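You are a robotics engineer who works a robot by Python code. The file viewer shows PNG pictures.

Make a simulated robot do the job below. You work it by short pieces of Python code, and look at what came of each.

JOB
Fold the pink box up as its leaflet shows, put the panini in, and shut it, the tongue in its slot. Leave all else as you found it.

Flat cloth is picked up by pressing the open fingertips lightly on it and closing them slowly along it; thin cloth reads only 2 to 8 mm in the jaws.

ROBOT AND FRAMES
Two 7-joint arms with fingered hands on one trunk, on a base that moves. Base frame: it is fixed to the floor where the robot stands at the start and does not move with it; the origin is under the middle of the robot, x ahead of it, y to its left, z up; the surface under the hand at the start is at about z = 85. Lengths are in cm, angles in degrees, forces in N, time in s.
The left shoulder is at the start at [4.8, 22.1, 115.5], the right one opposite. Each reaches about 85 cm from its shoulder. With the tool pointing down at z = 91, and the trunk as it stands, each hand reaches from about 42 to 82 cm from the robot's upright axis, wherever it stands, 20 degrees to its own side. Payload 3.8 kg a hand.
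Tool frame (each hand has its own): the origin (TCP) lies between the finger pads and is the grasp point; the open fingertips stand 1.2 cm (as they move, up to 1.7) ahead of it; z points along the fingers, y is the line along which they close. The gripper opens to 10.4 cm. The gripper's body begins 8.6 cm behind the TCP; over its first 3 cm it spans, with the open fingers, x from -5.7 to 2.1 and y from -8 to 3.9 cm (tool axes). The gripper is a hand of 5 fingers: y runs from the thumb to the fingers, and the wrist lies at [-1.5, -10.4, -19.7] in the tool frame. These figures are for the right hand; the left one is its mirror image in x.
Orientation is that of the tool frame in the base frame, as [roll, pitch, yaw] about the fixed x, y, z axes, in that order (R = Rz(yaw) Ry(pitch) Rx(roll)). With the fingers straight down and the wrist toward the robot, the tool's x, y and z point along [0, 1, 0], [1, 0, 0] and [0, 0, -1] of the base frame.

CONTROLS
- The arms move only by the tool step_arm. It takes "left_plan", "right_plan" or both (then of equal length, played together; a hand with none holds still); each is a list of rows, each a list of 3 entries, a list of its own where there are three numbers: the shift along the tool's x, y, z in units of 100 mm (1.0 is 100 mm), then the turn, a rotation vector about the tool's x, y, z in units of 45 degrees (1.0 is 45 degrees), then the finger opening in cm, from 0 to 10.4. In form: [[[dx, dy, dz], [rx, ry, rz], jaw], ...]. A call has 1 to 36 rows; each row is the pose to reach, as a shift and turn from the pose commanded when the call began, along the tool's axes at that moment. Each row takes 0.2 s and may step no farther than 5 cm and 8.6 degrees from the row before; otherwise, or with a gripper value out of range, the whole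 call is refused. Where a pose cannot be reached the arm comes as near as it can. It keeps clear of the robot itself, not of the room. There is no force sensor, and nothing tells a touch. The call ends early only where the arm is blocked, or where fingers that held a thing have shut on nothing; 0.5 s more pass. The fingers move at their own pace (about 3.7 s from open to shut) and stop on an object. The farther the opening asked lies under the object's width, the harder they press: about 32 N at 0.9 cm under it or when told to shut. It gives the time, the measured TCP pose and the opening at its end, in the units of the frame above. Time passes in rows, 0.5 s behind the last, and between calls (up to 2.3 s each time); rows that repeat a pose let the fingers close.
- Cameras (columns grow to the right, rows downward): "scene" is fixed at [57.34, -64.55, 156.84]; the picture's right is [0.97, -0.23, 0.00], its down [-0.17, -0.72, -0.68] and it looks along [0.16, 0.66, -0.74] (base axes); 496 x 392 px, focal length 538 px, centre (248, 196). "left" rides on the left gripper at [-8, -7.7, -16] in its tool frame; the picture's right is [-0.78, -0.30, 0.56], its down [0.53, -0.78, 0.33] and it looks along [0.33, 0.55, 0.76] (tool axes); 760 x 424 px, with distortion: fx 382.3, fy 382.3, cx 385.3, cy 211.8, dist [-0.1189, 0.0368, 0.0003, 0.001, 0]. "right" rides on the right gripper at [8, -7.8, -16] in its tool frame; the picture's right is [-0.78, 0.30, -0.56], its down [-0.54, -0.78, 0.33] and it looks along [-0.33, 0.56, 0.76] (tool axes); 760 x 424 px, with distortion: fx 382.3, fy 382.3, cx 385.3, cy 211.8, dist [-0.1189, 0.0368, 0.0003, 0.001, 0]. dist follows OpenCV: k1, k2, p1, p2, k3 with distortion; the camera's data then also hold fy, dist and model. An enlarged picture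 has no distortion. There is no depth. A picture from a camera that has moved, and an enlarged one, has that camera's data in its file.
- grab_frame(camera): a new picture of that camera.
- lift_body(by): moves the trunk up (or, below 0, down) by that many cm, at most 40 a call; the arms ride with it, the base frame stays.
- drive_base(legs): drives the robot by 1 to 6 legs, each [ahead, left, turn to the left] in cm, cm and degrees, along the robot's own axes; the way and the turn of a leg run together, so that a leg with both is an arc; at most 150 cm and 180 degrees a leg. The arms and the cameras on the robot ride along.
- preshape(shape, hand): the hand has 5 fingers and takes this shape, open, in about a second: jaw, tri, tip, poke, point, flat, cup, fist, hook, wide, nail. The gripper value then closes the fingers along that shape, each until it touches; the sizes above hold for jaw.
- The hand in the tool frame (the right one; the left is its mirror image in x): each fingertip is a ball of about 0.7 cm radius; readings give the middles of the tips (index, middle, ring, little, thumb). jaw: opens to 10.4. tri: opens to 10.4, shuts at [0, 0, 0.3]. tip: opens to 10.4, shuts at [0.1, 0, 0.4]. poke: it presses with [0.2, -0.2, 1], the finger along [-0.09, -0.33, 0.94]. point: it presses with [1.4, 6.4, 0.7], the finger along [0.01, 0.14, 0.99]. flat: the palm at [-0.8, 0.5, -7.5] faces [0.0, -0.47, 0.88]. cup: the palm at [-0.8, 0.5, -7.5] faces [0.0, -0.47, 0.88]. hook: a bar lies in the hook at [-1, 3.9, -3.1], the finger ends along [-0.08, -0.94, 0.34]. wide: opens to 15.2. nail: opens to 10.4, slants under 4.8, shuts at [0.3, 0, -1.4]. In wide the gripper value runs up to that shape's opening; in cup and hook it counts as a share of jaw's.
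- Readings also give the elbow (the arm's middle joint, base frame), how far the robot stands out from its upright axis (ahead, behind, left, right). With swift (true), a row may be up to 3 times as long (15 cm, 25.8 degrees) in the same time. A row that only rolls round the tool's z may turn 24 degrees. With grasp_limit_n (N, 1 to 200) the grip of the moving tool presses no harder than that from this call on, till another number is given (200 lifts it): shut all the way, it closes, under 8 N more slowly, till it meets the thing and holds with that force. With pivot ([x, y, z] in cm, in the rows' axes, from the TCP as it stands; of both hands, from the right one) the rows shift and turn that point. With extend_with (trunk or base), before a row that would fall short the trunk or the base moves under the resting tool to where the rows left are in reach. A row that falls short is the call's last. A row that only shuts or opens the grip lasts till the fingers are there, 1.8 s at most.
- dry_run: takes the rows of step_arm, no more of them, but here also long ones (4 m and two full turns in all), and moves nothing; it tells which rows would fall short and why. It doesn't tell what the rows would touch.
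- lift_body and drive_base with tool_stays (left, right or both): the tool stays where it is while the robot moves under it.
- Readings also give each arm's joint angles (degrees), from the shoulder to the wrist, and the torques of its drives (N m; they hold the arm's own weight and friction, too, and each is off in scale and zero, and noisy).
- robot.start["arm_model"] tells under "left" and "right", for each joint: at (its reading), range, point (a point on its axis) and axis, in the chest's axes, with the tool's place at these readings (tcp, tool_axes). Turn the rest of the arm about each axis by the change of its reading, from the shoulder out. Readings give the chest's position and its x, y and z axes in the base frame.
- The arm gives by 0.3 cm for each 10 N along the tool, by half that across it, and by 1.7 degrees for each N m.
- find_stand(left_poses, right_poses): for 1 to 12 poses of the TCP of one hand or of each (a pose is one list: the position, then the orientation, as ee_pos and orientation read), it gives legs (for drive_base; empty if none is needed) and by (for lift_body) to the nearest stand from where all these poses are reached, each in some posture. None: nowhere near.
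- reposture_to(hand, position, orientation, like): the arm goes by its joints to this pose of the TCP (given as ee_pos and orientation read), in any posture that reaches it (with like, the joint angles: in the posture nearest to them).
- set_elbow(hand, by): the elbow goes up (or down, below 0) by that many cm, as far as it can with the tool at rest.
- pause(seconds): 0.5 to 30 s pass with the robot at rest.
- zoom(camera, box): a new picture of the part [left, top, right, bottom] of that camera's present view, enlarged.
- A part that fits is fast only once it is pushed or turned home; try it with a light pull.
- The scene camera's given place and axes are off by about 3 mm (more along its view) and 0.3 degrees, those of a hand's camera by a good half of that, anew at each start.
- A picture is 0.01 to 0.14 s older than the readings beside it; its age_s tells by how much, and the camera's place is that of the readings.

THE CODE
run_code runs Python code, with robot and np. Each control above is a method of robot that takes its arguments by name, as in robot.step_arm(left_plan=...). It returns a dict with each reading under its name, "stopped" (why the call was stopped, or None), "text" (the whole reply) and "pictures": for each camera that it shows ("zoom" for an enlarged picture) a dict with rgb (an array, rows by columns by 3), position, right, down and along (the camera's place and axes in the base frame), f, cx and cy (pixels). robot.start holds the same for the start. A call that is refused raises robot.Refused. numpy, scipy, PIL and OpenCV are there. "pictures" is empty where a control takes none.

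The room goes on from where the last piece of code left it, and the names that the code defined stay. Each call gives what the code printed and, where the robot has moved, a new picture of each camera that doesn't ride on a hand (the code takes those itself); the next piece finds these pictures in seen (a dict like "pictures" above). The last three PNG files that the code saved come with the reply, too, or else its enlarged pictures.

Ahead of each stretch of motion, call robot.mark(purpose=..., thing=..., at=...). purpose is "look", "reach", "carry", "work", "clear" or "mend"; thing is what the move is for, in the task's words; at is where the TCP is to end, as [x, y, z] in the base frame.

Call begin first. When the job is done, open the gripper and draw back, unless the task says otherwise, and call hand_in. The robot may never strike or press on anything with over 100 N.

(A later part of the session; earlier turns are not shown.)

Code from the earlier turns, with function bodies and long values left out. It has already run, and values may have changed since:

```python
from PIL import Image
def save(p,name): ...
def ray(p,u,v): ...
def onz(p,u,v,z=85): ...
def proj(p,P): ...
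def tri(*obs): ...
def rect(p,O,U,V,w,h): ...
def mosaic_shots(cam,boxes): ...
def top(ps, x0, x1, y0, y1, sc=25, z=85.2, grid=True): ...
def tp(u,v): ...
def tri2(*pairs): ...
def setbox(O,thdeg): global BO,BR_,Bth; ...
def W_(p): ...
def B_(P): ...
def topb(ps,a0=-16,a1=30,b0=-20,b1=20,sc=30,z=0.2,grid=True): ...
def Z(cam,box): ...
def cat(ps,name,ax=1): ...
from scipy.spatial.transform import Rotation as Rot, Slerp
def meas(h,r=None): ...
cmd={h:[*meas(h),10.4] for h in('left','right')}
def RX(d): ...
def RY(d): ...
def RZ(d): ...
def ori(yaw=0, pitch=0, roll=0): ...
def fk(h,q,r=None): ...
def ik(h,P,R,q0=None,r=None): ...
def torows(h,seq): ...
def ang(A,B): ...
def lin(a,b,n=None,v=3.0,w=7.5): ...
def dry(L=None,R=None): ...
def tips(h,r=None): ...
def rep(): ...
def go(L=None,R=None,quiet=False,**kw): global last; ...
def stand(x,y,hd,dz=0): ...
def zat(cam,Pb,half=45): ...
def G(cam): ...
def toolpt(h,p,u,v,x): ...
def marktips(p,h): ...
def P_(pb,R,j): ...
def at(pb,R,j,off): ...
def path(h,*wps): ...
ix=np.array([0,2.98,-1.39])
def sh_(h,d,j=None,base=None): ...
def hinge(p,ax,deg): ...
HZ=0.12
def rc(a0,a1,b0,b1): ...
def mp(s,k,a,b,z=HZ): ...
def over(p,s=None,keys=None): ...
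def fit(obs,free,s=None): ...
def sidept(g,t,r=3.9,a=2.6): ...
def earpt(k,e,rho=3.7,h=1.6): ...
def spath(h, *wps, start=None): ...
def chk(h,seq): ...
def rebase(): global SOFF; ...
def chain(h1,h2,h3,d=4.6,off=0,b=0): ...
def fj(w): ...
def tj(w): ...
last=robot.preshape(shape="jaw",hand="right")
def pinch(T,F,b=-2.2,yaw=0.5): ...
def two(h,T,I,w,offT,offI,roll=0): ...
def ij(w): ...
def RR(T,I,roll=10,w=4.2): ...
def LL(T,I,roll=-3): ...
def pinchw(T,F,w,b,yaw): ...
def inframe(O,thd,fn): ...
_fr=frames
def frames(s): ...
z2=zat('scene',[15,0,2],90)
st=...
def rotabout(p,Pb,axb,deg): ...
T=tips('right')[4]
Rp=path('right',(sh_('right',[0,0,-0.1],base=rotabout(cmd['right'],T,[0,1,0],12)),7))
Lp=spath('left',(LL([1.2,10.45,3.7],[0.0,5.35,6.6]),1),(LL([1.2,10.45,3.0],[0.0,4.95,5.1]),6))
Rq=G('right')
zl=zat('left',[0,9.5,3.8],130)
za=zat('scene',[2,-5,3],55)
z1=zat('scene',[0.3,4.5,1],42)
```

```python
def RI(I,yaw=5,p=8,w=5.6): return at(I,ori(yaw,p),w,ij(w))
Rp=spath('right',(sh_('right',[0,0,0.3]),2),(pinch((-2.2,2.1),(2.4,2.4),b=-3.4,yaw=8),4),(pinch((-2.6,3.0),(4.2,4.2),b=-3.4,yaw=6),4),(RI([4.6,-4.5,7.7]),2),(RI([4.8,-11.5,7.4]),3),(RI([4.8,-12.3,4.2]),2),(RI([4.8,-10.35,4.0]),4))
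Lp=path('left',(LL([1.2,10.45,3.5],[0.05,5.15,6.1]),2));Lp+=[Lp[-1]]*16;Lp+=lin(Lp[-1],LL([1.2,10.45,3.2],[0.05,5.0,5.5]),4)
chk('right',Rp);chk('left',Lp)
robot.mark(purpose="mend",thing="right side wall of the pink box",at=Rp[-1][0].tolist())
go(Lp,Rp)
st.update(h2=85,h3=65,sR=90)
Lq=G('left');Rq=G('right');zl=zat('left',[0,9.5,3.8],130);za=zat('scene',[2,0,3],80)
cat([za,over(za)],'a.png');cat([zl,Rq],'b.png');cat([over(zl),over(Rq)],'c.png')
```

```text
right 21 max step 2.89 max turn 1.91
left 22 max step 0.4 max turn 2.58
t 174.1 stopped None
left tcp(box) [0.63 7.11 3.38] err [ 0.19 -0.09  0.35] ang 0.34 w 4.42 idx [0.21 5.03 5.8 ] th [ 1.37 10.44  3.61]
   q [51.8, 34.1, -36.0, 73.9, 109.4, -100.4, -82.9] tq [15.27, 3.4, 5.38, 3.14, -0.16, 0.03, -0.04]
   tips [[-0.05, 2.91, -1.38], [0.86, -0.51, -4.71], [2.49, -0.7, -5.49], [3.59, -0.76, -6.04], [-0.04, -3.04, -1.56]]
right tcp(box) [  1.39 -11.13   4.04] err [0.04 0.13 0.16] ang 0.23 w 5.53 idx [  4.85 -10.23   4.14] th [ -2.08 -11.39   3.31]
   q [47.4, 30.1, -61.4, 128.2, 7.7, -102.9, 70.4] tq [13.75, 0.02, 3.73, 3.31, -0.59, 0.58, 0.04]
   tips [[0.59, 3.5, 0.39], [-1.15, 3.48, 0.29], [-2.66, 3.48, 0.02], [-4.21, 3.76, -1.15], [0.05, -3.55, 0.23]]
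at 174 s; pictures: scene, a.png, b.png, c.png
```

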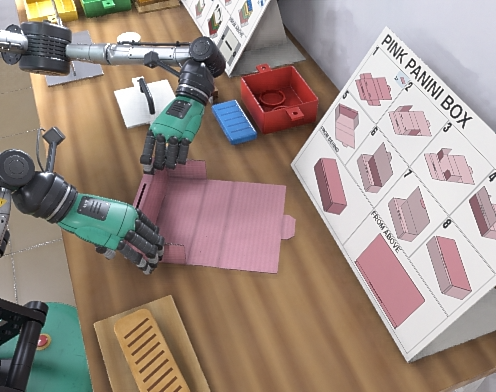

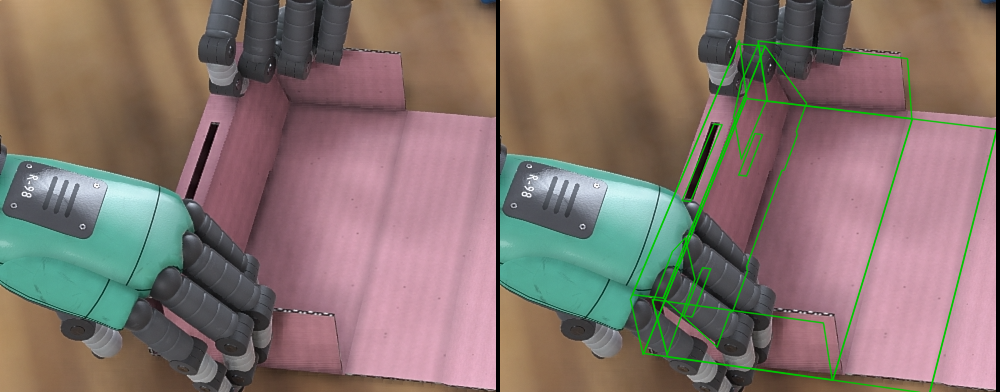

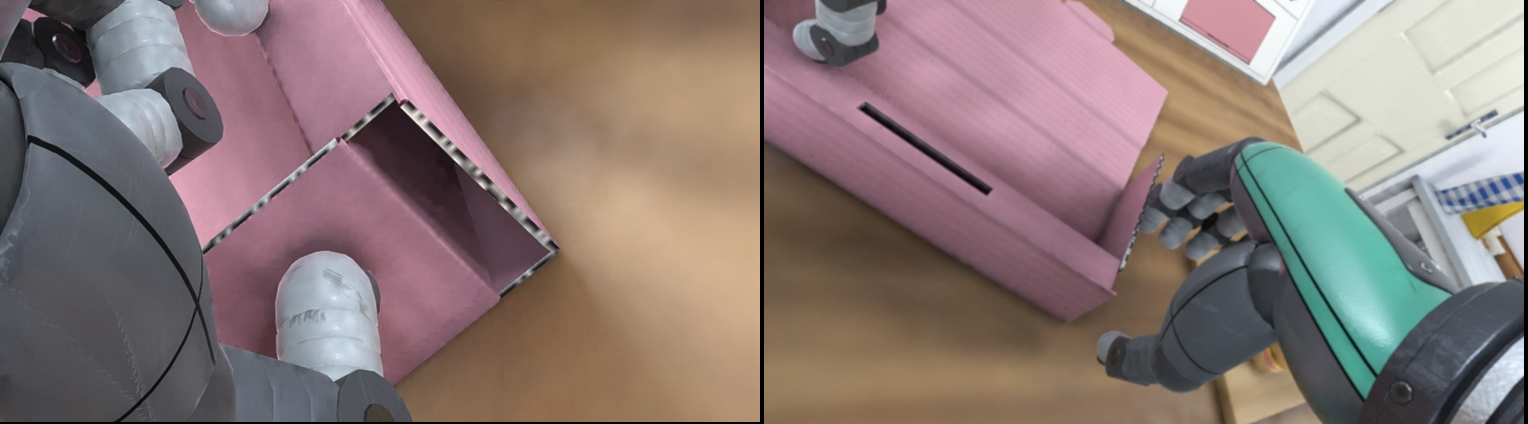

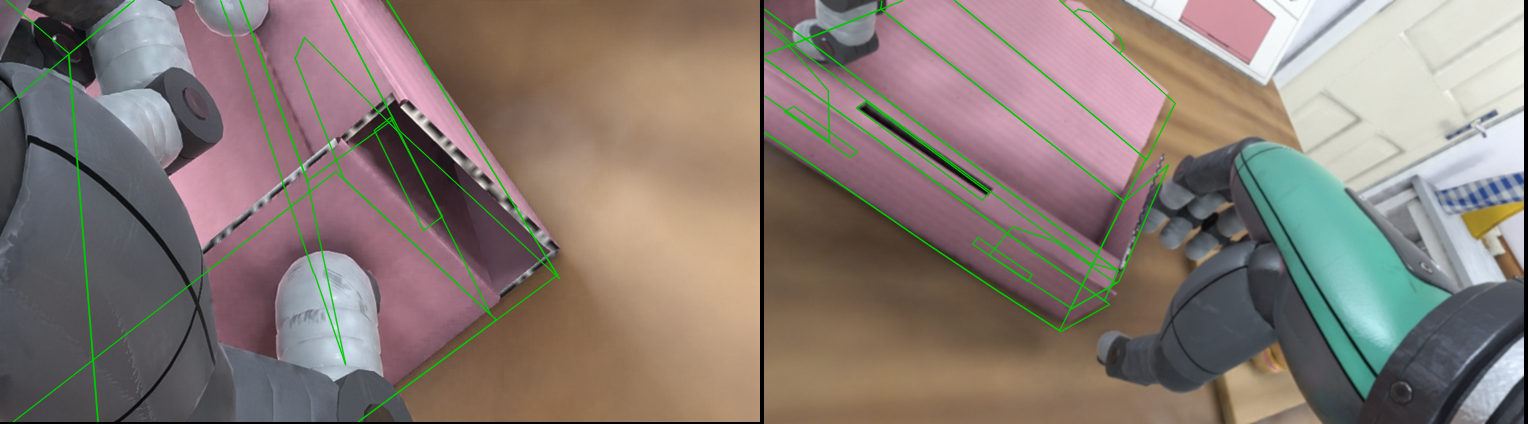

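```python
st=fit([(zl,(404,104),'h1',-6.1,9.7),(zl,(555,250),'h1',-1.33,9.7),(zl,(338,142),'sL',0,14.52),
 (za,(401,53),'sL',8.92,14.52),(za,(406,110),'base',8.92,9.62),(za,(335,315),'sR',8.92,-14.52),(za,(342,374),'base',8.92,-9.62),(za,(290,98),'h3',-12.35,9.1),(za,(215,123),'h2',-6.88,2.88),
 (Rq,(1066-764,320),'h1',-1.33,-9.7),(Rq,(1114-764,294),'h1',-6.1,-9.7),(Rq,(1163-764,156),'sR',8.92,-14.52),(Rq,(1167-764,92),'h5',23.65,-9.72)],['da','db','dth','h1','h3','sR','sL'],dict(st,h1=90,h2=89))
rebase();print(BO,Bth,chain(st['h1'],st['h2'],st['h3']));print(tips('left')[[0,4]].round(2))
Rp=spath('right',(RI([4.8,-11.0,4.8]),1),(RI([4.6,-10.5,7.4]),2),(pinch((-3.2,6.2),(3.6,6.9),b=-2.4,yaw=4),3),(pinch((-2.8,1.9),(3.0,2.3),b=-2.4,yaw=4),3),(pinchw((-2.0,1.7),(0.95,1.9),1.3,-2.4,4),6))
Rp+=[Rp[-1]]*2
chk('right',Rp)
robot.mark(purpose="work",thing="inner front wall of the pink box",at=Rp[-1][0].tolist())
go(None,Rp,grasp_limit_n=16)
print(tips('right').round(2))
st.update(h3=90)
Lq=G('left');Rq=G('right');zl=zat('left',[0,9.5,3.8],130);za=zat('scene',[2,-5,3],55);z1=zat('scene',[0.3,4.5,1],42)
cat([z1,over(z1),za],'a.png');cat([zl,Rq],'b.png')
```

```text
{'da': 0.11, 'db': -0.0, 'dth': 2.8, 'h1': 91.02, 'h3': 69.65, 'sR': 90.75, 'sL': 91.9} [ 0.27  0.07  0.34  0.23  0.17  0.08  0.04  0.14  0.05  0.15  0.08  0.05
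  0.13  0.    0.06  0.34  0.01  0.08 -0.    0.11  0.    0.06  0.07 -0.12
  0.03  0.01]
[54.32944259 -0.96833723 85.        ] -20.05 [2.0030754 0.        0.5752153]
[[ 0.35  5.02  5.8 ]
 [ 1.76 10.36  3.61]]
right 17 max step 4.37 max turn 2.8
t 178.7 stopped None
left tcp(box) [0.67 7.34 3.41] err [-0.01  0.17  0.38] ang 0.39 w 4.62 idx [0.07 5.16 5.93] th [ 1.48 10.7   3.53]
   q [51.7, 34.3, -35.9, 74.1, 109.6, -100.5, -82.9] tq [14.82, 3.31, 5.16, 3.12, -0.26, 0.16, -0.13]
   tips [[-0.09, 3.08, -1.41], [0.86, -0.51, -4.71], [2.49, -0.7, -5.49], [3.59, -0.76, -6.04], [-0.15, -3.12, -1.48]]
right tcp(box) [-0.5  -2.15  2.18] err [0.01 0.14 0.1 ] ang 0.28 w 1.66 idx [ 0.9  -1.63  1.97] th [-1.71 -2.24  1.93]
   q [51.3, 13.9, -67.5, 113.8, 6.2, -104.0, 72.1] tq [17.89, -3.18, 4.78, 3.58, -0.98, 0.39, 0.06]
   tips [[0.42, 1.41, 0.33], [-1.14, 1.39, 0.27], [-2.6, 1.44, 0.09], [-4.11, 1.41, -1.24], [0.0, -1.23, 0.14]]
[[ 0.9  -1.63  1.97]
 [ 0.99 -3.19  2.04]
 [ 1.13 -4.64  2.22]
 [ 1.09 -6.15  3.55]
 [-1.71 -2.24  1.93]]
at 179 s; pictures: scene, a.png, b.png
```

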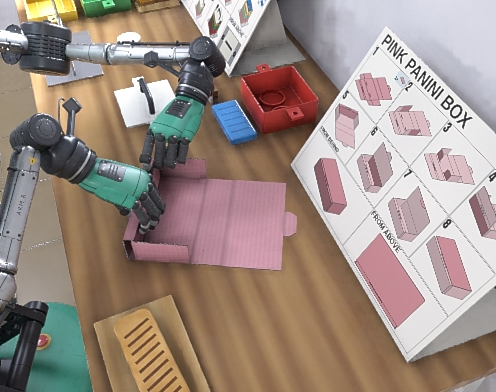

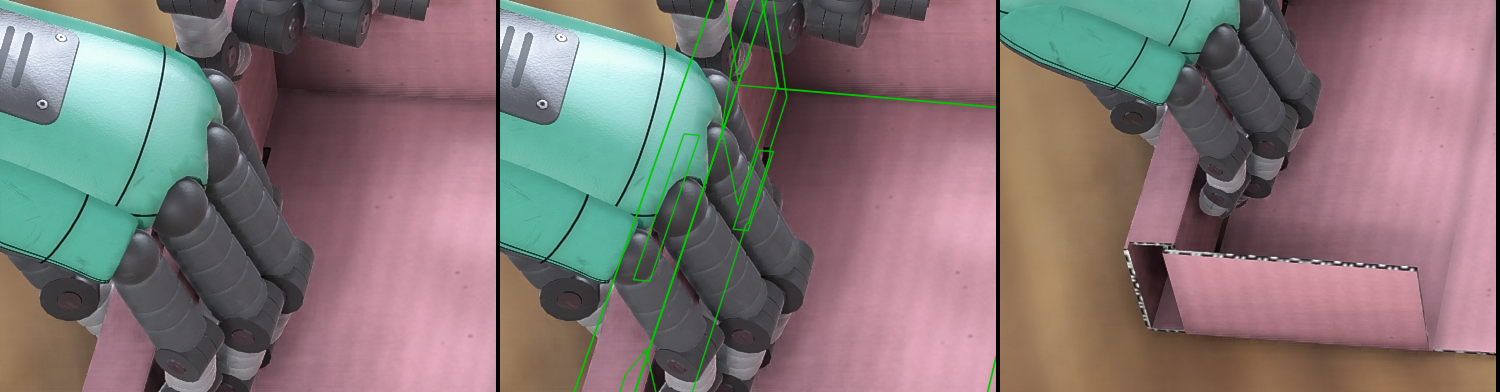

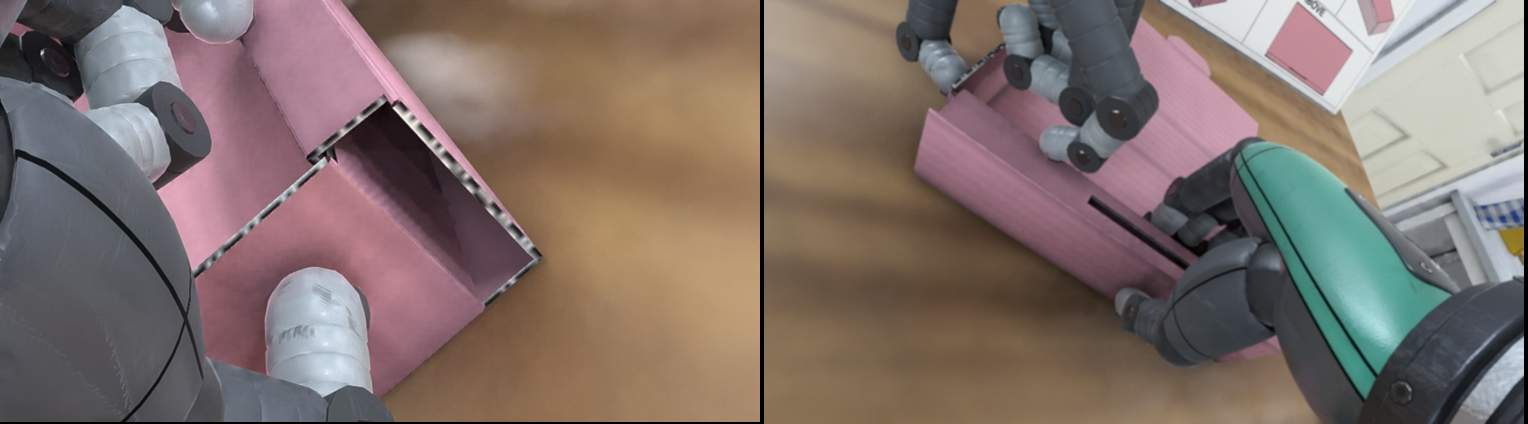

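```python
T=tips('right')[4]
Rp=path('right',(sh_('right',[0,0,-0.15],base=rotabout(cmd['right'],T,[0,1,0],6)),4))
Lp=path('left',(sh_('left',[0,-0.15,-0.55]),4))
robot.mark(purpose="work",thing="top of the pink box's front wall",at=Lp[-1][0].tolist())
go(Lp+[Lp[-1]],Rp)
print([k for k in last.keys() if k not in robot.start]);print([l for l in last['text'].split('\n') if not l.startswith(('left','right'))])
Lq=G('left');Rq=G('right');zl=zat('left',[0,9.5,3.8],130);za=zat('scene',[1,-7,3],42);z1=zat('scene',[0.3,7,1],42)
cat([z1,za],'a.png');cat([zl,Rq],'b.png')
```

```text
t 180.1 stopped None
left tcp(box) [0.67 7.02 3.29] err [-0.01 -0.    0.81] ang 0.69 w 4.46 idx [0.08 4.94 5.79] th [ 1.37 10.45  3.42]
   q [51.7, 34.0, -35.8, 73.8, 109.6, -100.3, -83.1] tq [9.34, 2.87, 0.41, 2.49, -1.6, 0.11, -0.32]
   tips [[-0.11, 2.99, -1.41], [0.86, -0.51, -4.71], [2.49, -0.7, -5.49], [3.59, -0.76, -6.04], [-0.26, -3.14, -1.52]]
right tcp(box) [-0.33 -2.16  2.26] err [0.17 0.14 0.46] ang 0.29 w 1.5 idx [ 1.08 -1.45  1.81] th [-1.56 -2.24  2.14]
   q [51.2, 12.6, -63.7, 111.2, 11.8, -104.9, 69.8] tq [14.05, -2.97, 2.85, 2.84, -0.22, 0.24, 0.02]
   tips [[0.6, 1.46, 0.43], [-1.04, 1.26, 0.26], [-2.66, 1.32, -0.01], [-4.22, 1.42, -1.25], [0.0, -1.23, 0.14]]
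["left joints allow a turn about the tool's z of", "right joints allow a turn about the tool's z of"]
['t: 180.1', 'trunk travel left (down, up): [-23.3, 22.4]', 'robot x, y, heading: [8.83, 1.85, -12.0]', 'stands out: [61.3, 38.9, 44.7, 32.6]', 'chest position: [9.62, 1.56, 115.96]', 'chest axes: [[0.97, -0.2047, -0.1308], [0.2065, 0.9785, -0.0001], [0.128, -0.0269, 0.9914]]']
at 180 s; pictures: scene, a.png, b.png
```

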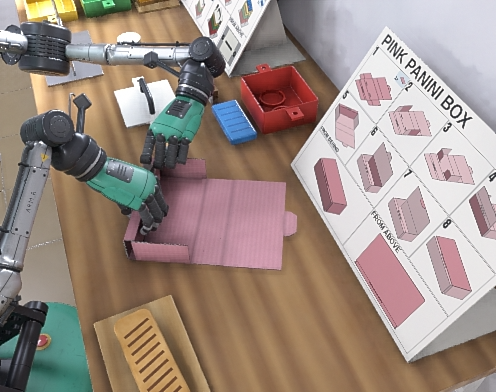

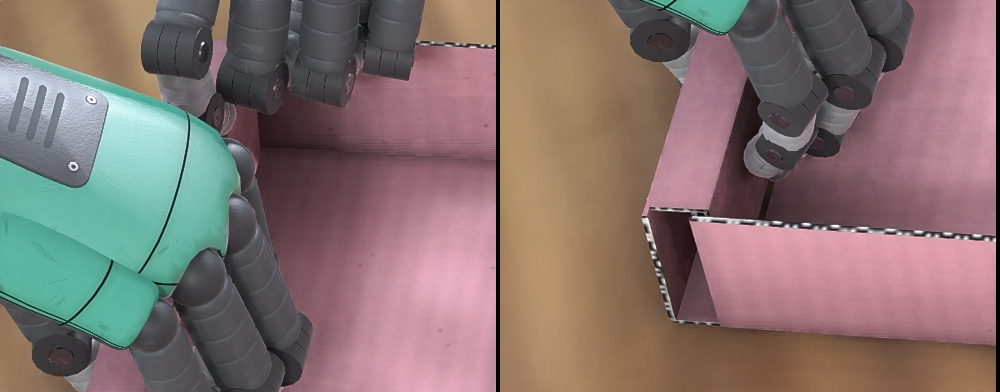

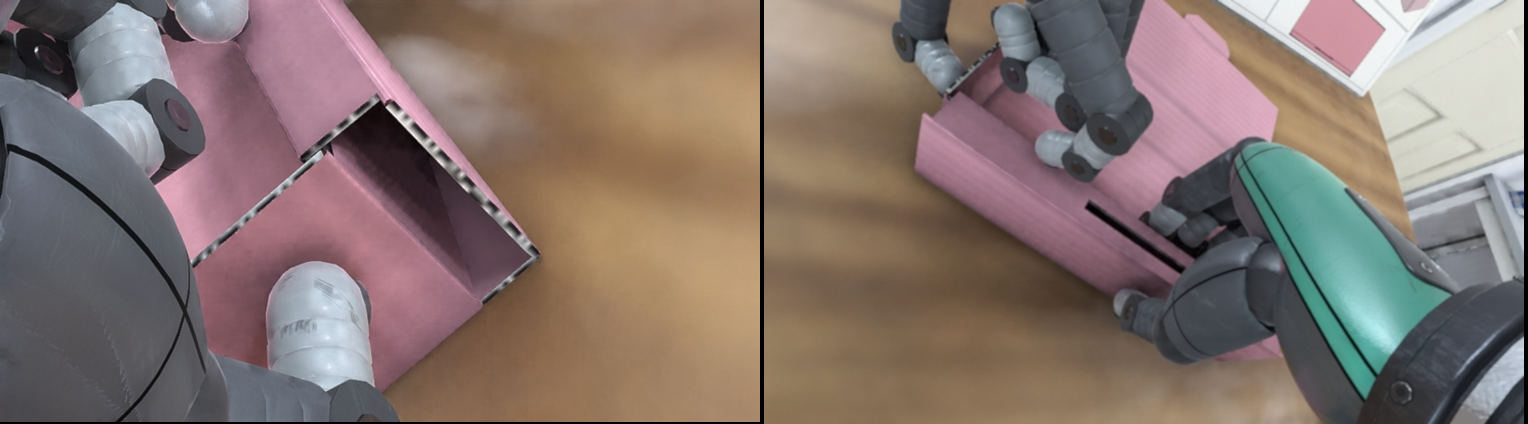

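```python
Rp=[sh_('right',[0.1,0,0.2],j=3.2)]*2+[sh_('right',[0.15,0,0.4],j=3.2)]*3
robot.mark(purpose="clear",thing="front wall of the pink box, to check that it holds",at=Rp[-1][0].tolist())
go(None,Rp)
za0=zat('scene',[1,-7,3],42)
go(path('left',(sh_('left',[0,0.3,1.25]),5)))
Lq=G('left');Rq=G('right');zl=zat('left',[0,9.5,3.8],130);za=zat('scene',[1,-7,3],42);z1=zat('scene',[0.3,7,1],42)
cat([za0,za,z1],'a.png');cat([zl,Rq],'b.png')
```

```text
t 182.3 stopped None
left tcp(box) [0.73 7.01 3.29] err [ 0.05 -0.01  0.81] ang 0.78 w 4.4 idx [0.14 4.93 5.79] th [ 1.57 10.26  3.45]
   q [51.7, 34.0, -35.8, 73.6, 109.7, -100.4, -83.2] tq [9.72, 2.13, 0.02, 1.94, -1.92, -0.07, -0.3]
   tips [[-0.11, 2.99, -1.41], [0.86, -0.51, -4.71], [2.49, -0.7, -5.49], [3.59, -0.76, -6.04], [-0.08, -3.0, -1.5]]
right tcp(box) [-0.2  -2.32  2.19] err [ 0.16 -0.02 -0.01] ang 0.31 w 3.25 idx [ 2.09 -1.57  1.78] th [-2.62 -2.5   1.92]
   q [51.3, 12.6, -63.4, 111.2, 12.0, -105.1, 69.6] tq [15.67, -2.54, 3.76, 3.77, -0.51, 0.42, 0.0]
   tips [[0.58, 2.34, 0.38], [-1.15, 2.31, 0.26], [-2.76, 2.31, -0.05], [-4.28, 2.51, -1.17], [-0.01, -2.43, 0.31]]
t 183.7 stopped None
left tcp(box) [0.62 7.4  3.78] err [-0.06  0.07  0.05] ang 0.12 w 4.27 idx [0.07 5.42 6.12] th [ 1.47 10.64  3.98]
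   q [52.4, 35.1, -36.9, 74.7, 110.5, -100.1, -82.4] tq [18.58, 2.65, 8.76, 3.9, 1.16, 0.17, 0.0]
   tips [[-0.1, 2.81, -1.34], [0.86, -0.51, -4.71], [2.49, -0.7, -5.49], [3.59, -0.76, -6.04], [-0.08, -3.0, -1.5]]
right tcp(box) [-0.38 -2.38  2.13] err [-0.02 -0.08 -0.07] ang 0.25 w 3.25 idx [ 1.91 -1.63  1.71] th [-2.81 -2.56  1.86]
   q [51.3, 12.4, -63.5, 111.1, 11.9, -105.2, 69.7] tq [15.75, -2.62, 3.75, 3.55, -0.5, 0.4, 0.01]
   tips [[0.58, 2.34, 0.38], [-1.15, 2.31, 0.26], [-2.76, 2.31, -0.05], [-4.28, 2.51, -1.17], [-0.01, -2.43, 0.31]]
at 184 s; pictures: scene, a.png, b.png
```

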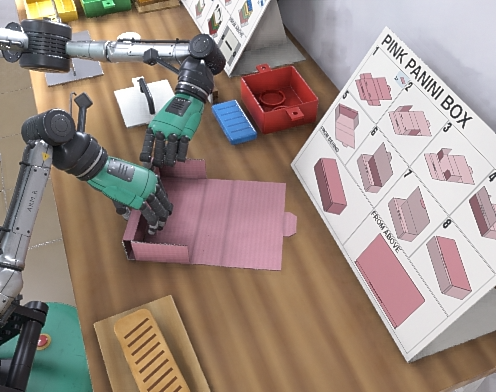

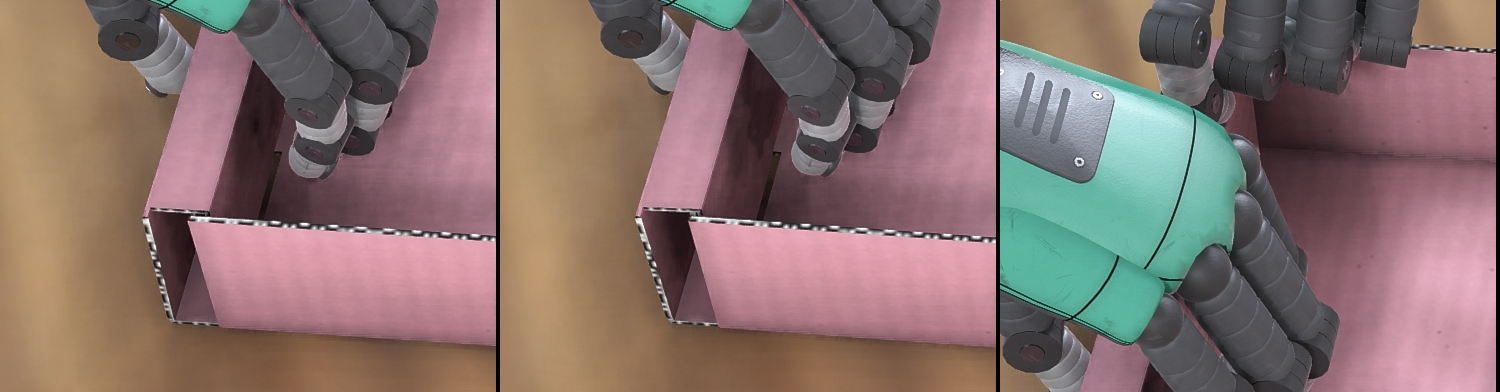

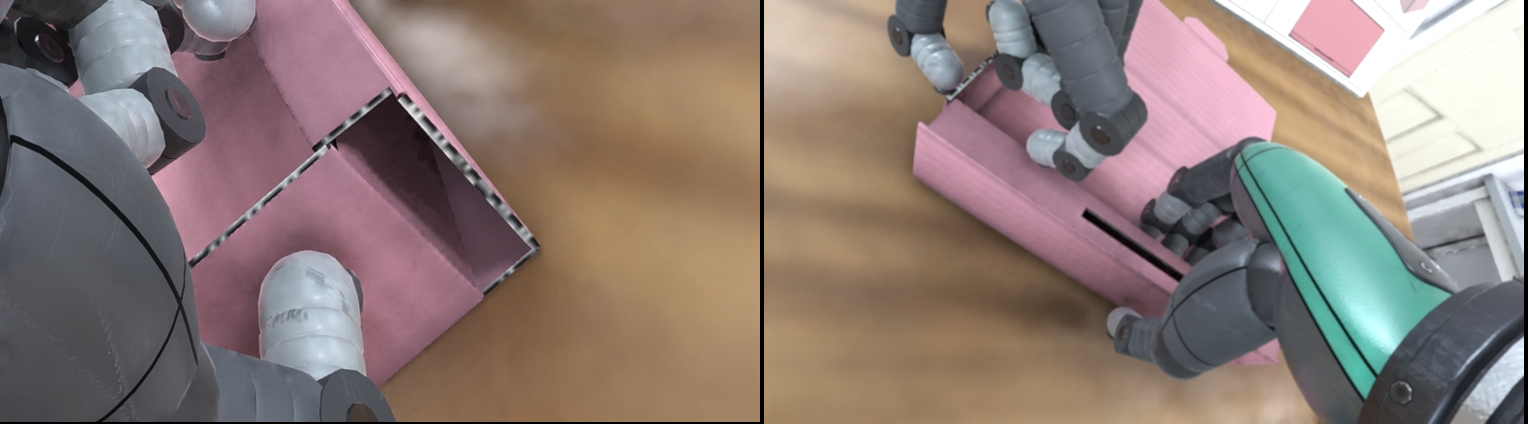

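```python
z2=zat('scene',[15,0,0],90)
Image.fromarray(topb([z2],6,30,-13,13,sc=30)).save('a.png')
RB=ori(-18,-7)
q=last['left_joint angles']
for p in [at([8,5,8],ori(-60,10),4.5,ix),at([25.1,-3.9,0.55],RB,4.5,ix),at([21.5,-3.9,9],ori(-18,8),4.5,ix),at([24,7,3.5],ori(-20,-10),4.5,ix),at([9.8,7,13.3],ori(-22,3),4.5,ix)]:
    q,e,el=ik('left',p[0],p[1],q);print(q,e,el,B_(p[0]+p[1]@np.array([-8,-7.7,-16])).round(1))
P,R=meas('right');print(B_(P+R@np.array([8,-7.8,-16])),B_(P+R@np.array([-1.5,-10.4,-19.7])))
```

```text
[ 45.  41. -30.  99.  82. -72. -37.] 0.0 [37. 37. 99.] [-5.5 12.3 20.5]
[ 70.   4. -50.  51.  41. -67.   8.] 0.0 [ 44.  17. 103.] [14.2 -8.8 16.4]
[ 60.  18. -46.  85.  35. -69.  19.] 0.0 [ 43.  24. 100.] [ 7.  -7.6 22. ]
[ 70.  15. -43.  56.  47. -75.  -4.] 0.0 [ 45.  22. 104.] [13.8  2.2 19.7]
[ 49.  39. -29. 113.  51. -84.  13.] 0.0 [39. 35. 99.] [-3.8  3.9 27.3]
[-8.4398635   5.01749176 18.29151881] [-10.29668761  -4.6508078   22.00314754]
at 184 s; pictures: a.png
```

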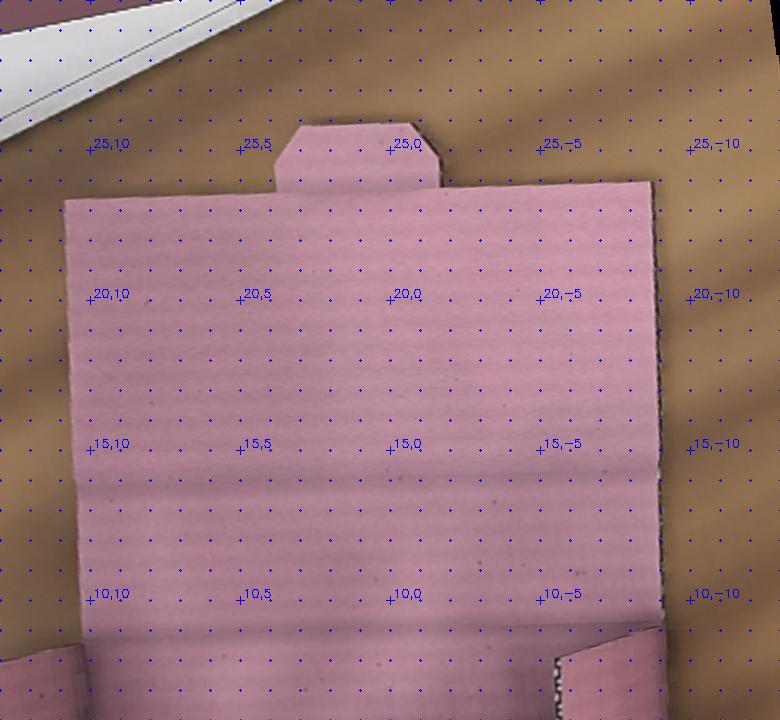

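```python
st.update(da=0.1,db=0,dth=1.7);rebase()
RB=ori(-18,-7)
Lp=spath('left',(LL([2.2,11.3,6.2],[1.6,5.5,7.9]),2),(at([12,3,8.2],ori(-72,6),4.5,ix),4),(at([21.5,-2.5,5],ori(-38,-2),4.5,ix),5),(at([25.2,-5.0,1.6],RB,4.5,ix),4));chk('left',Lp)
Rp=path('right',(sh_('right',[0,0,-0.05],j=1.3),1));Rp+=[Rp[-1]]*6;Rp+=lin(Rp[-1],sh_('right',[0,0,-0.25],j=1.3),2)
robot.mark(purpose="reach",thing="back wall and lid of the pink box",at=Lp[-1][0].tolist())
go(Lp,Rp,grasp_limit_n=14)
zl=zat('left',[23.65,-6,0],110);z2=zat('scene',[15,0,0],90)
cat([over(zl),topb([zl],19,28,-11,0,sc=45)],'a.png');cat([over(z2),over(G('right'))],'b.png')
```

```text
left 15 max step 2.97 max turn 6.98
t 187.2 stopped None
left tcp(box) [22.16 -4.17  0.69] err [-0.07 -0.14  0.11] ang 0.27 w 4.5 idx [25.01 -5.17  1.66] th [19.48 -3.37  2.55]
   q [73.5, 5.2, -57.1, 50.5, 46.1, -66.5, 12.6] tq [22.12, -2.14, 7.35, 5.74, -0.2, 0.67, 0.1]
   tips [[-0.06, 2.88, -1.34], [0.86, -0.51, -4.71], [2.49, -0.7, -5.49], [3.59, -0.76, -6.04], [-0.08, -3.0, -1.5]]
right tcp(box) [-0.38 -2.24  1.97] err [0.14 0.04 0.02] ang 0.31 w 1.39 idx [ 0.91 -1.53  1.53] th [-1.9  -2.27  1.79]
   q [51.1, 12.5, -63.6, 111.1, 11.7, -104.9, 69.8] tq [14.13, -1.97, 2.88, 3.27, -0.24, 0.18, -0.04]
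   tips [[0.66, 1.32, 0.42], [-1.22, 1.24, 0.42], [-2.76, 1.09, 0.04], [-4.27, 0.96, -1.27], [0.03, -1.52, 0.2]]
at 187 s; pictures: scene, a.png, b.png
```

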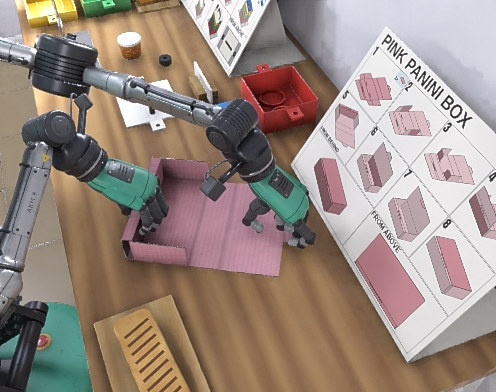

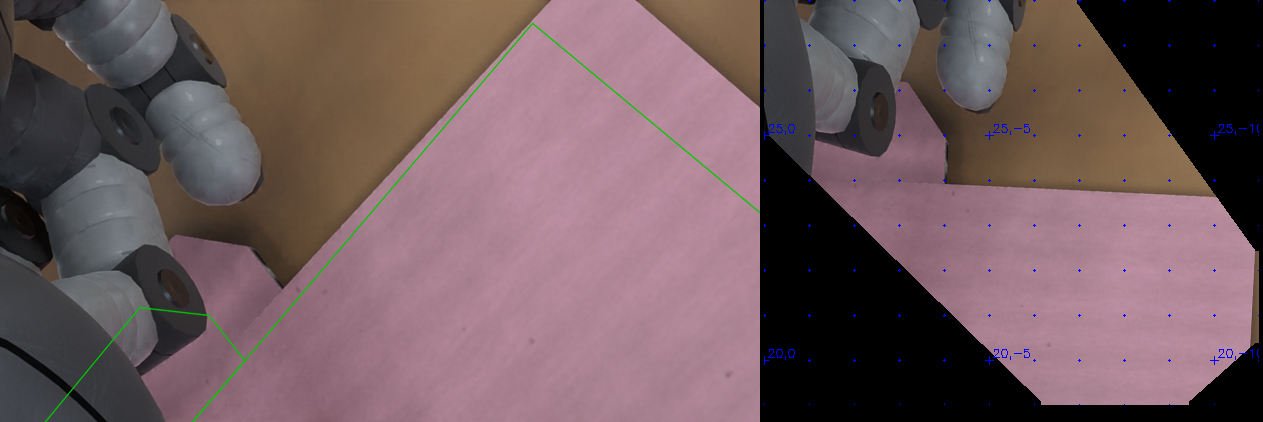

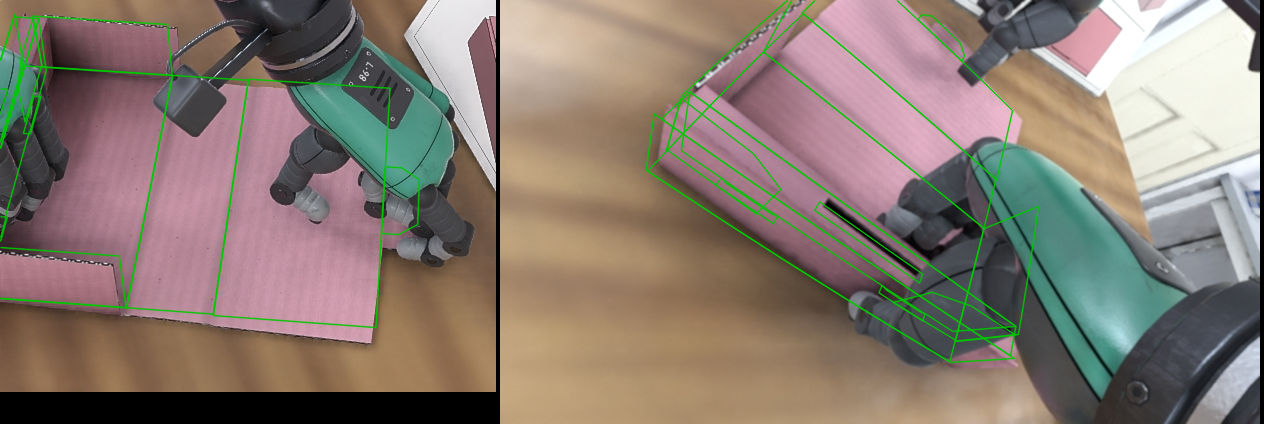

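```python
za=zat('scene',[1,-7,3],42);z1=zat('scene',[0.3,6,2],42);Rq=G('right')
cat([za,z1],'a.png');cat([Rq],'b.png')
```

```text
at 187 s; pictures: a.png, b.png
```

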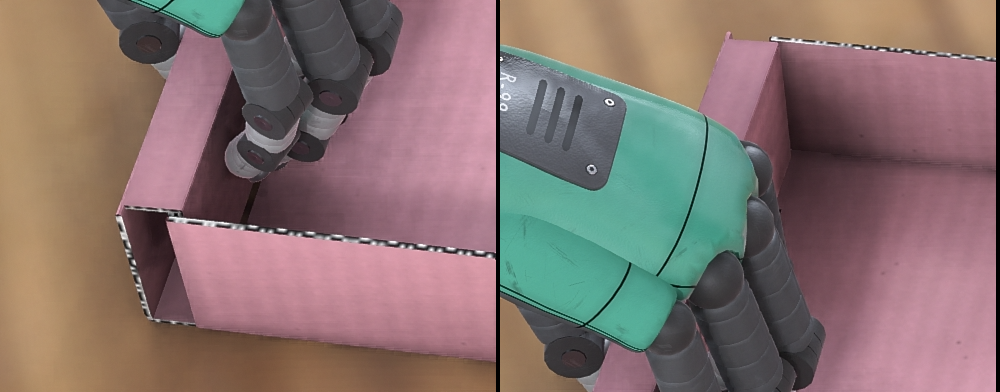

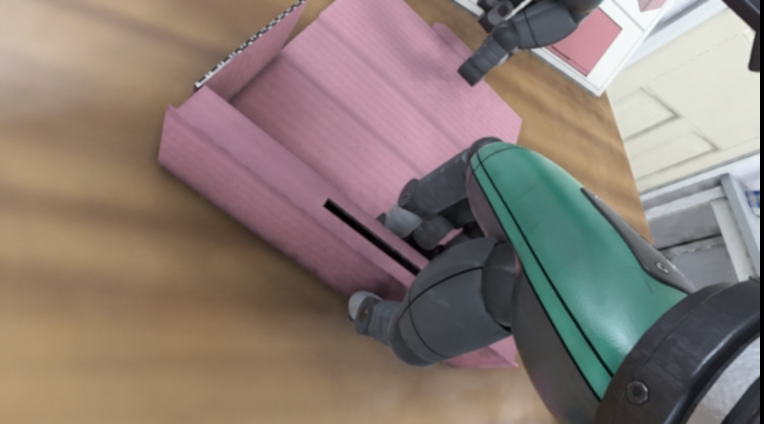

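```python
st.update(da=0.1,db=0,dth=-2.7,sL=87,sR=87);rebase()
RB=ori(-13,-7)
Lp=path('left',(at([25.4,-4.8,1.0],RB,4.5,ix),1),(at([25.35,-4.8,0.45],RB,4.5,ix),2),(at([23.9,-4.8,0.45],RB,4.5,ix),5))
robot.mark(purpose="work",thing="back wall of the pink box",at=Lp[-1][0].tolist())
go(Lp,path('right',(sh_('right',[0,0,-0.2]),2)))
zl=zat('left',[23.65,-5.5,0],80);z2=zat('scene',[24,-5,0],42)
cat([zl,z2],'a.png')
```

```text
t 189.3 stopped None
left tcp(box) [20.81 -4.29 -0.27] err [-0.04 -0.19  0.3 ] ang 0.39 w 4.68 idx [23.9  -5.1   0.71] th [18.06 -3.73  1.58]
   q [70.7, 6.8, -58.0, 56.9, 42.6, -67.6, 19.5] tq [19.37, -2.52, 5.88, 3.4, 0.15, -0.07, -0.12]
   tips [[-0.11, 3.05, -1.35], [0.86, -0.51, -4.71], [2.49, -0.7, -5.49], [3.59, -0.76, -6.04], [-0.08, -3.0, -1.5]]
right tcp(box) [-0.54 -2.23  1.82] err [-0.03  0.08  0.07] ang 0.25 w 1.36 idx [ 0.71 -1.46  1.38] th [-2.1  -2.47  1.56]
   q [50.9, 12.6, -63.8, 111.0, 11.6, -104.7, 69.9] tq [14.32, -2.38, 3.09, 3.36, -0.32, 0.16, 0.0]
   tips [[0.66, 1.32, 0.42], [-1.11, 1.35, 0.45], [-2.74, 1.16, -0.02], [-4.27, 0.96, -1.27], [-0.1, -1.57, 0.29]]
at 189 s; pictures: scene, a.png
```

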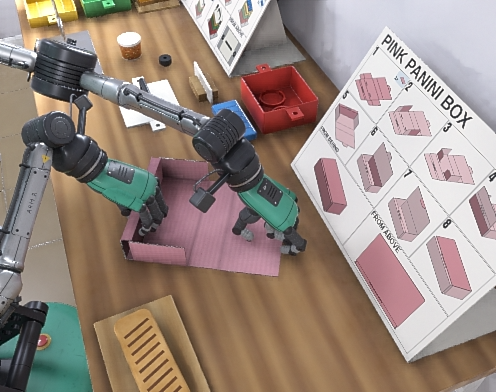

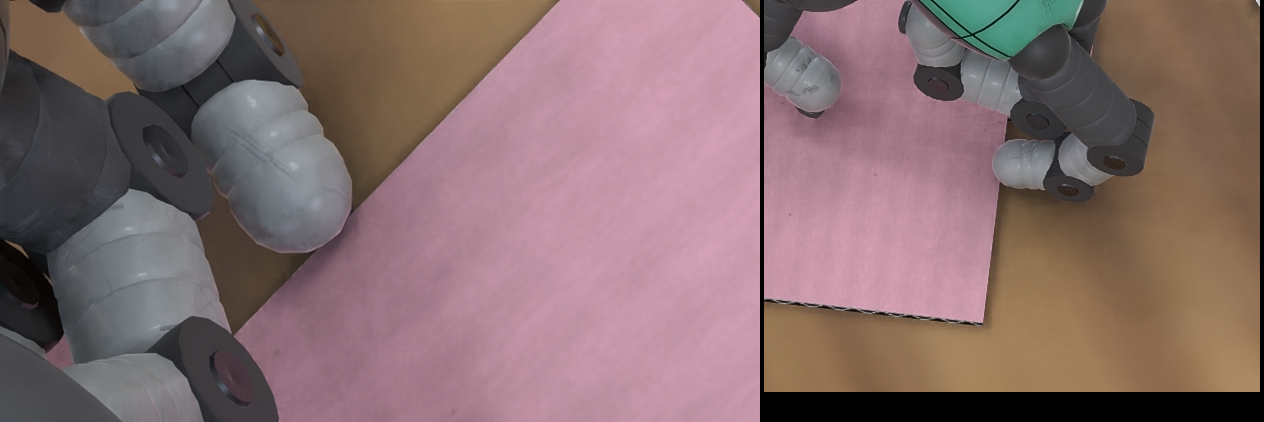

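```python
c0=sh_('left',[-0.4,0,0.05]);E0=np.array([23.3,-4.8,0.1])
seq=lin(cmd['left'],c0,2)
for t in (1.2,3,6,10,15,20,26,32,38,43,48):
    tr=np.radians(t);r_=14.4-0.3*t/48
    d=np.array([8.9+r_*np.cos(tr)-23.3,0,r_*np.sin(tr)+0.15*min(1,t/3)])
    seq.append(sh_('left',d,base=rotabout(c0,E0,[0,-1,0],0.38*t)))
chk('left',seq)
robot.mark(purpose="work",thing="back wall of the pink box",at=seq[-1][0].tolist())
go(seq)
st.update(h4=42,h5=10)
z2=zat('scene',[12,0,4],110);Rq=G('right');Lq=G('left')
cat([z2,over(z2)],'a.png');cat([over(Lq),over(Rq)],'b.png')
```

```text
left 13 max step 1.38 max turn 2.28
t 192.4 stopped None
left tcp(box) [15.77 -4.16  9.36] err [-0.06 -0.06  0.11] ang 0.35 w 4.38 idx [18.16 -4.95 11.21] th [12.58 -3.6  10.26]
   q [65.8, 23.4, -57.7, 96.6, 30.2, -72.6, 35.7] tq [18.82, -1.77, 10.1, 3.71, -0.36, 0.54, -0.03]
   tips [[-0.11, 2.81, -1.36], [0.86, -0.51, -4.71], [2.49, -0.7, -5.49], [3.59, -0.76, -6.04], [-0.08, -3.0, -1.5]]
right tcp(box) [-0.58 -2.37  1.74] err [-0.07 -0.07 -0.01] ang 0.25 w 1.19 idx [ 0.45 -1.67  1.37] th [-2.14 -2.61  1.48]
   q [50.8, 12.8, -63.8, 111.1, 11.6, -104.6, 69.8] tq [16.41, -1.78, 3.57, 3.17, -0.68, 0.29, 0.0]
   tips [[0.61, 1.1, 0.35], [-1.09, 1.11, 0.36], [-2.78, 0.97, 0.04], [-4.27, 0.96, -1.27], [-0.1, -1.57, 0.29]]
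at 192 s; pictures: scene, a.png, b.png
```

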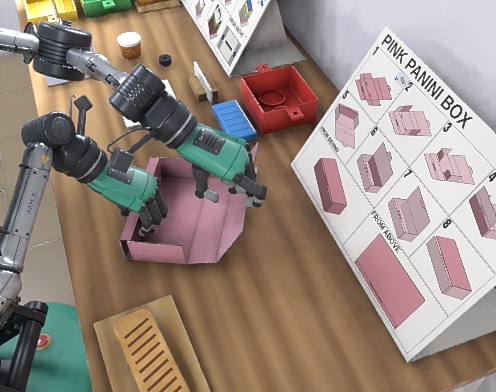

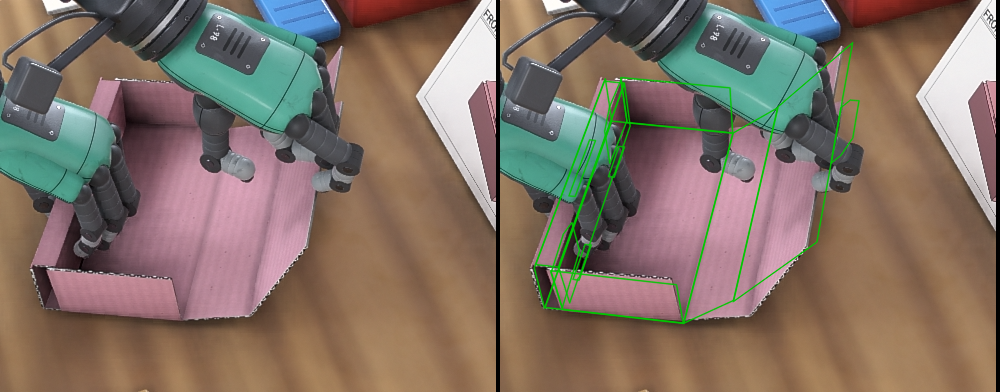

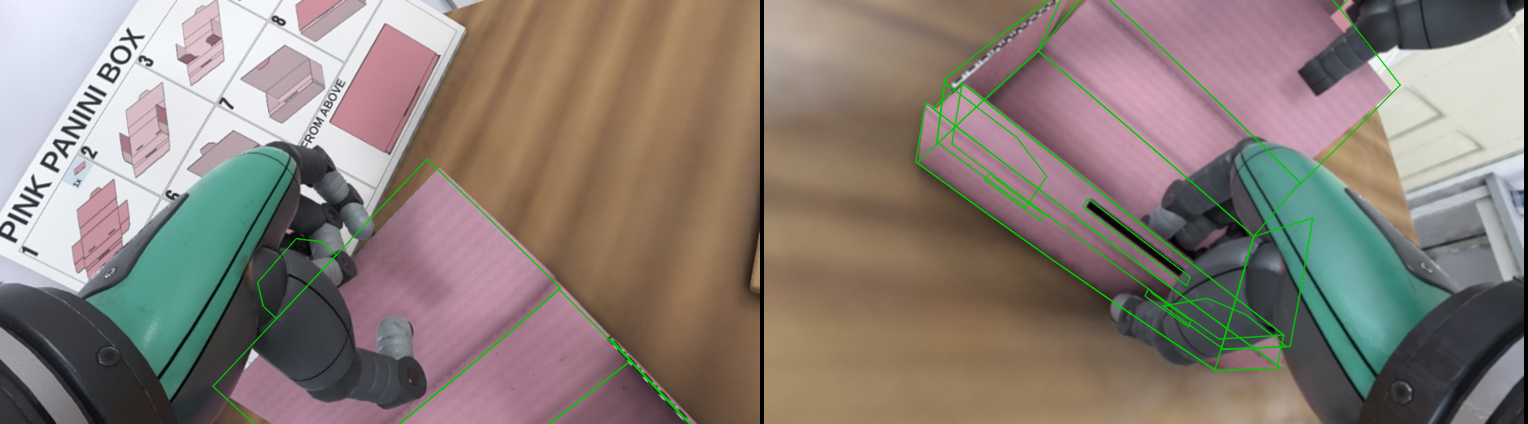

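```python
Lp=spath('left',(at([20.0,-4.5,12.0],ori(-14,6),4.5,ix),2),(at([23.3,1,11.2],ori(-18,-2),4.5,ix),3),(at([24.1,7,8.6],ori(-20,-7),4.5,ix),3));chk('left',Lp)
go(Lp,[cmd['right']],grasp_limit_n=9)
st.update(h4=14,h5=18,da=-0.2)
z2=zat('scene',[14,0,4],100);Rq=G('right');Lq=G('left')
cat([z2,over(z2)],'a.png');cat([over(Lq),over(Rq)],'b.png')
```

```text
left 8 max step 2.56 max turn 3.22
t 195.3 stopped None
left tcp(box) [21.3   7.98  7.54] err [ 0.14 -0.09 -0.04] ang 0.25 w 4.53 idx [24.21  6.8   8.57] th [18.64  8.87  9.38]
   q [76.3, 20.2, -52.0, 60.2, 56.9, -73.8, -0.2] tq [23.05, -0.33, 8.12, 4.54, 0.0, 0.64, 0.05]
   tips [[-0.1, 3.0, -1.39], [0.86, -0.51, -4.71], [2.49, -0.7, -5.49], [3.59, -0.76, -6.04], [-0.08, -3.0, -1.5]]
right tcp(box) [-0.61 -2.37  1.73] err [-0.09 -0.06 -0.02] ang 0.25 w 1.33 idx [ 0.64 -1.63  1.34] th [-2.3  -2.53  1.5 ]
   q [51.5, 13.1, -64.4, 111.2, 12.2, -104.6, 70.6] tq [15.91, -2.31, 3.72, 3.66, -0.46, 0.35, 0.0]
   tips [[0.63, 1.31, 0.37], [-1.13, 1.23, 0.4], [-2.78, 0.97, 0.04], [-4.29, 0.87, -1.18], [-0.01, -1.7, 0.26]]
at 195 s; pictures: scene, a.png, b.png
```

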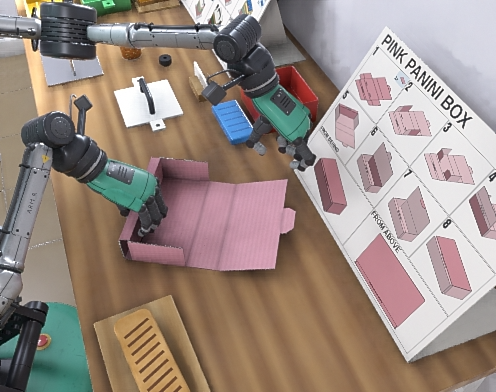

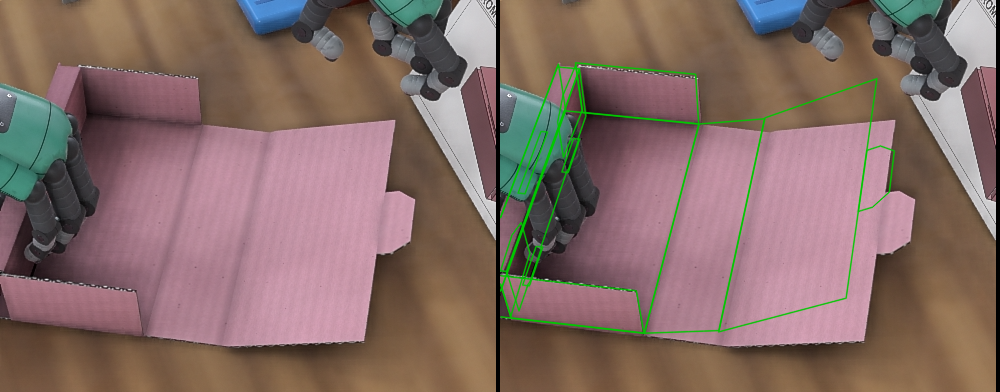

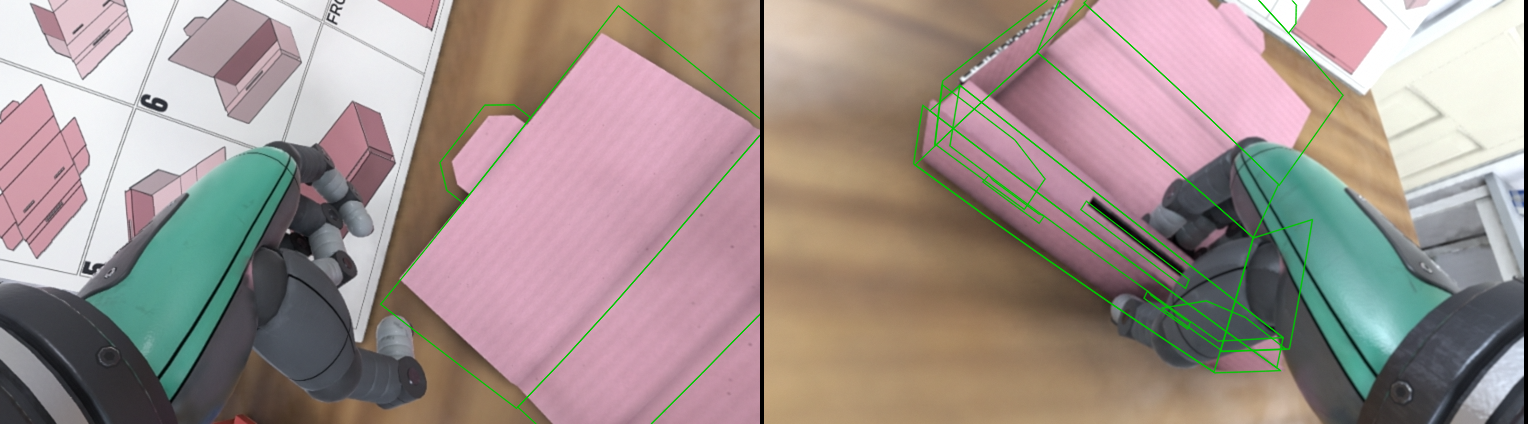

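```python
st=fit([(z2,(394,120),'h5',23.65,9.72),(z2,(363,341),'h5',23.65,-9.72),(z2,(226,346),'h4',14.1,-9.62),(z2,(270,132),'h4',14.1,9.62),(z2,(201,125),'base',8.92,9.62),(z2,(145,334),'base',8.92,-9.62),(z2,(197,78),'sL',8.92,14.52),(z2,(136,292),'sR',8.92,-14.52),(Lq,(601,33),'h5',23.65,-9.72),(Lq,(400,277),'h5',23.65,9.72),(Rq,(1310-764,110),'h5',23.65,-9.72)],['da','db','dth','h4','h5','sL','sR'])
rebase()
def lid(h4,h5,u=0,n=0,b=0,h6=None):
    s=dict(st);s.update(h4=h4,h5=h5)
    if h6 is None: return mp(s,'h5',23.65+u,b,HZ+n)
    s['h6']=h6;return mp(s,'h6',23.65+u,b,HZ+n)
E=lid(st['h4'],st['h5']);print(E, B_([82.6,6,85]),B_([87.3,-36.4,85]))
wps=[(at([25.0,5.3,5.0],ori(-18,-9),4.5,ix),2),(at([24.7,4.8,E[2]-1.3],ori(-16,-10),4.5,ix),2),(at(lid(st['h4']+1,st['h5'],-1.0,-0.85,4.8),ori(-16,-10),4.5,ix),2)]
for h4,h5,b,p,n in[(20,20,5.5,-7,2),(45,20,6.5,-3,3),(70,20,7.2,0,3),(90,20,7.4,0,3)]:
    wps.append((at(lid(h4,h5,-1.2,-0.85,b),ori(-22,p),4.5,ix),n))
Lp=spath('left',*wps);chk('left',Lp)
q=last['left_joint angles']
for p in Lp[::2]:
    q,e,el=ik('left',p[0],p[1],q);print(B_(p[0]+p[1]@ix).round(1),q,e,el,B_(p[0]+p[1]@np.array([-8,-7.7,-16])).round(1))
```

```text
{'da': 0.04, 'db': -0.18, 'dth': -0.67, 'h4': 1.64, 'h5': 13.82, 'sL': 89.06, 'sR': 88.58} [ 0.13  0.05  0.15 -0.02 -0.22 -0.08  0.03  0.05  0.09  0.12 -0.03  0.16
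  0.13  0.04  0.09  0.03  0.08  0.08 -0.05  0.4   0.11  0.08]
[23.30234075  0.          2.81309157] [23.44277868 17.10645186  0.        ] [ 43.50010797 -20.54396038   0.        ]
left 17 max step 2.76 max turn 3.35
[24.6  6.1  6.8] [ 76.  17. -53.  56.  56. -73.   1.] 0.0 [ 46.  23. 107.] [14.   1.2 22.7]
[25.   5.   2.8] [ 75.  14. -55.  51.  54. -69.   2.] 0.0 [ 46.  21. 106.] [14.9 -0.3 19. ]
[23.7  4.7  1.6] [ 73.  16. -56.  56.  53. -70.   6.] 0.0 [ 46.  22. 105.] [13.9 -0.8 17.9]
[21.7  5.1  3.9] [ 71.  22. -55.  67.  55. -72.   6.] 0.0 [ 45.  25. 105.] [11.1  0.3 20. ]
[19.6  5.9  8.3] [ 71.  28. -53.  78.  58. -75.   6.] 0.0 [ 45.  29. 105.] [ 8.1  1.9 23.9]
[16.9  6.5 11. ] [ 69.  34. -51.  89.  59. -76.  10.] 0.0 [ 44.  32. 105.] [ 4.7  2.8 26.1]
[13.4  7.  12.9] [ 66.  41. -48. 100.  60. -77.  14.] 0.0 [ 42.  35. 105.] [ 0.7  3.5 27.7]
[ 9.9  7.3 13.4] [ 63.  47. -46. 109.  61. -77.  17.] 0.0 [ 41.  38. 105.] [-3.   3.9 28. ]
[ 6.9  7.4 13.4] [ 60.  52. -45. 116.  62. -77.  20.] 0.0 [ 39.  40. 105.] [-6.  4. 28.]
at 195 s; pictures: none, as the robot has not moved
```

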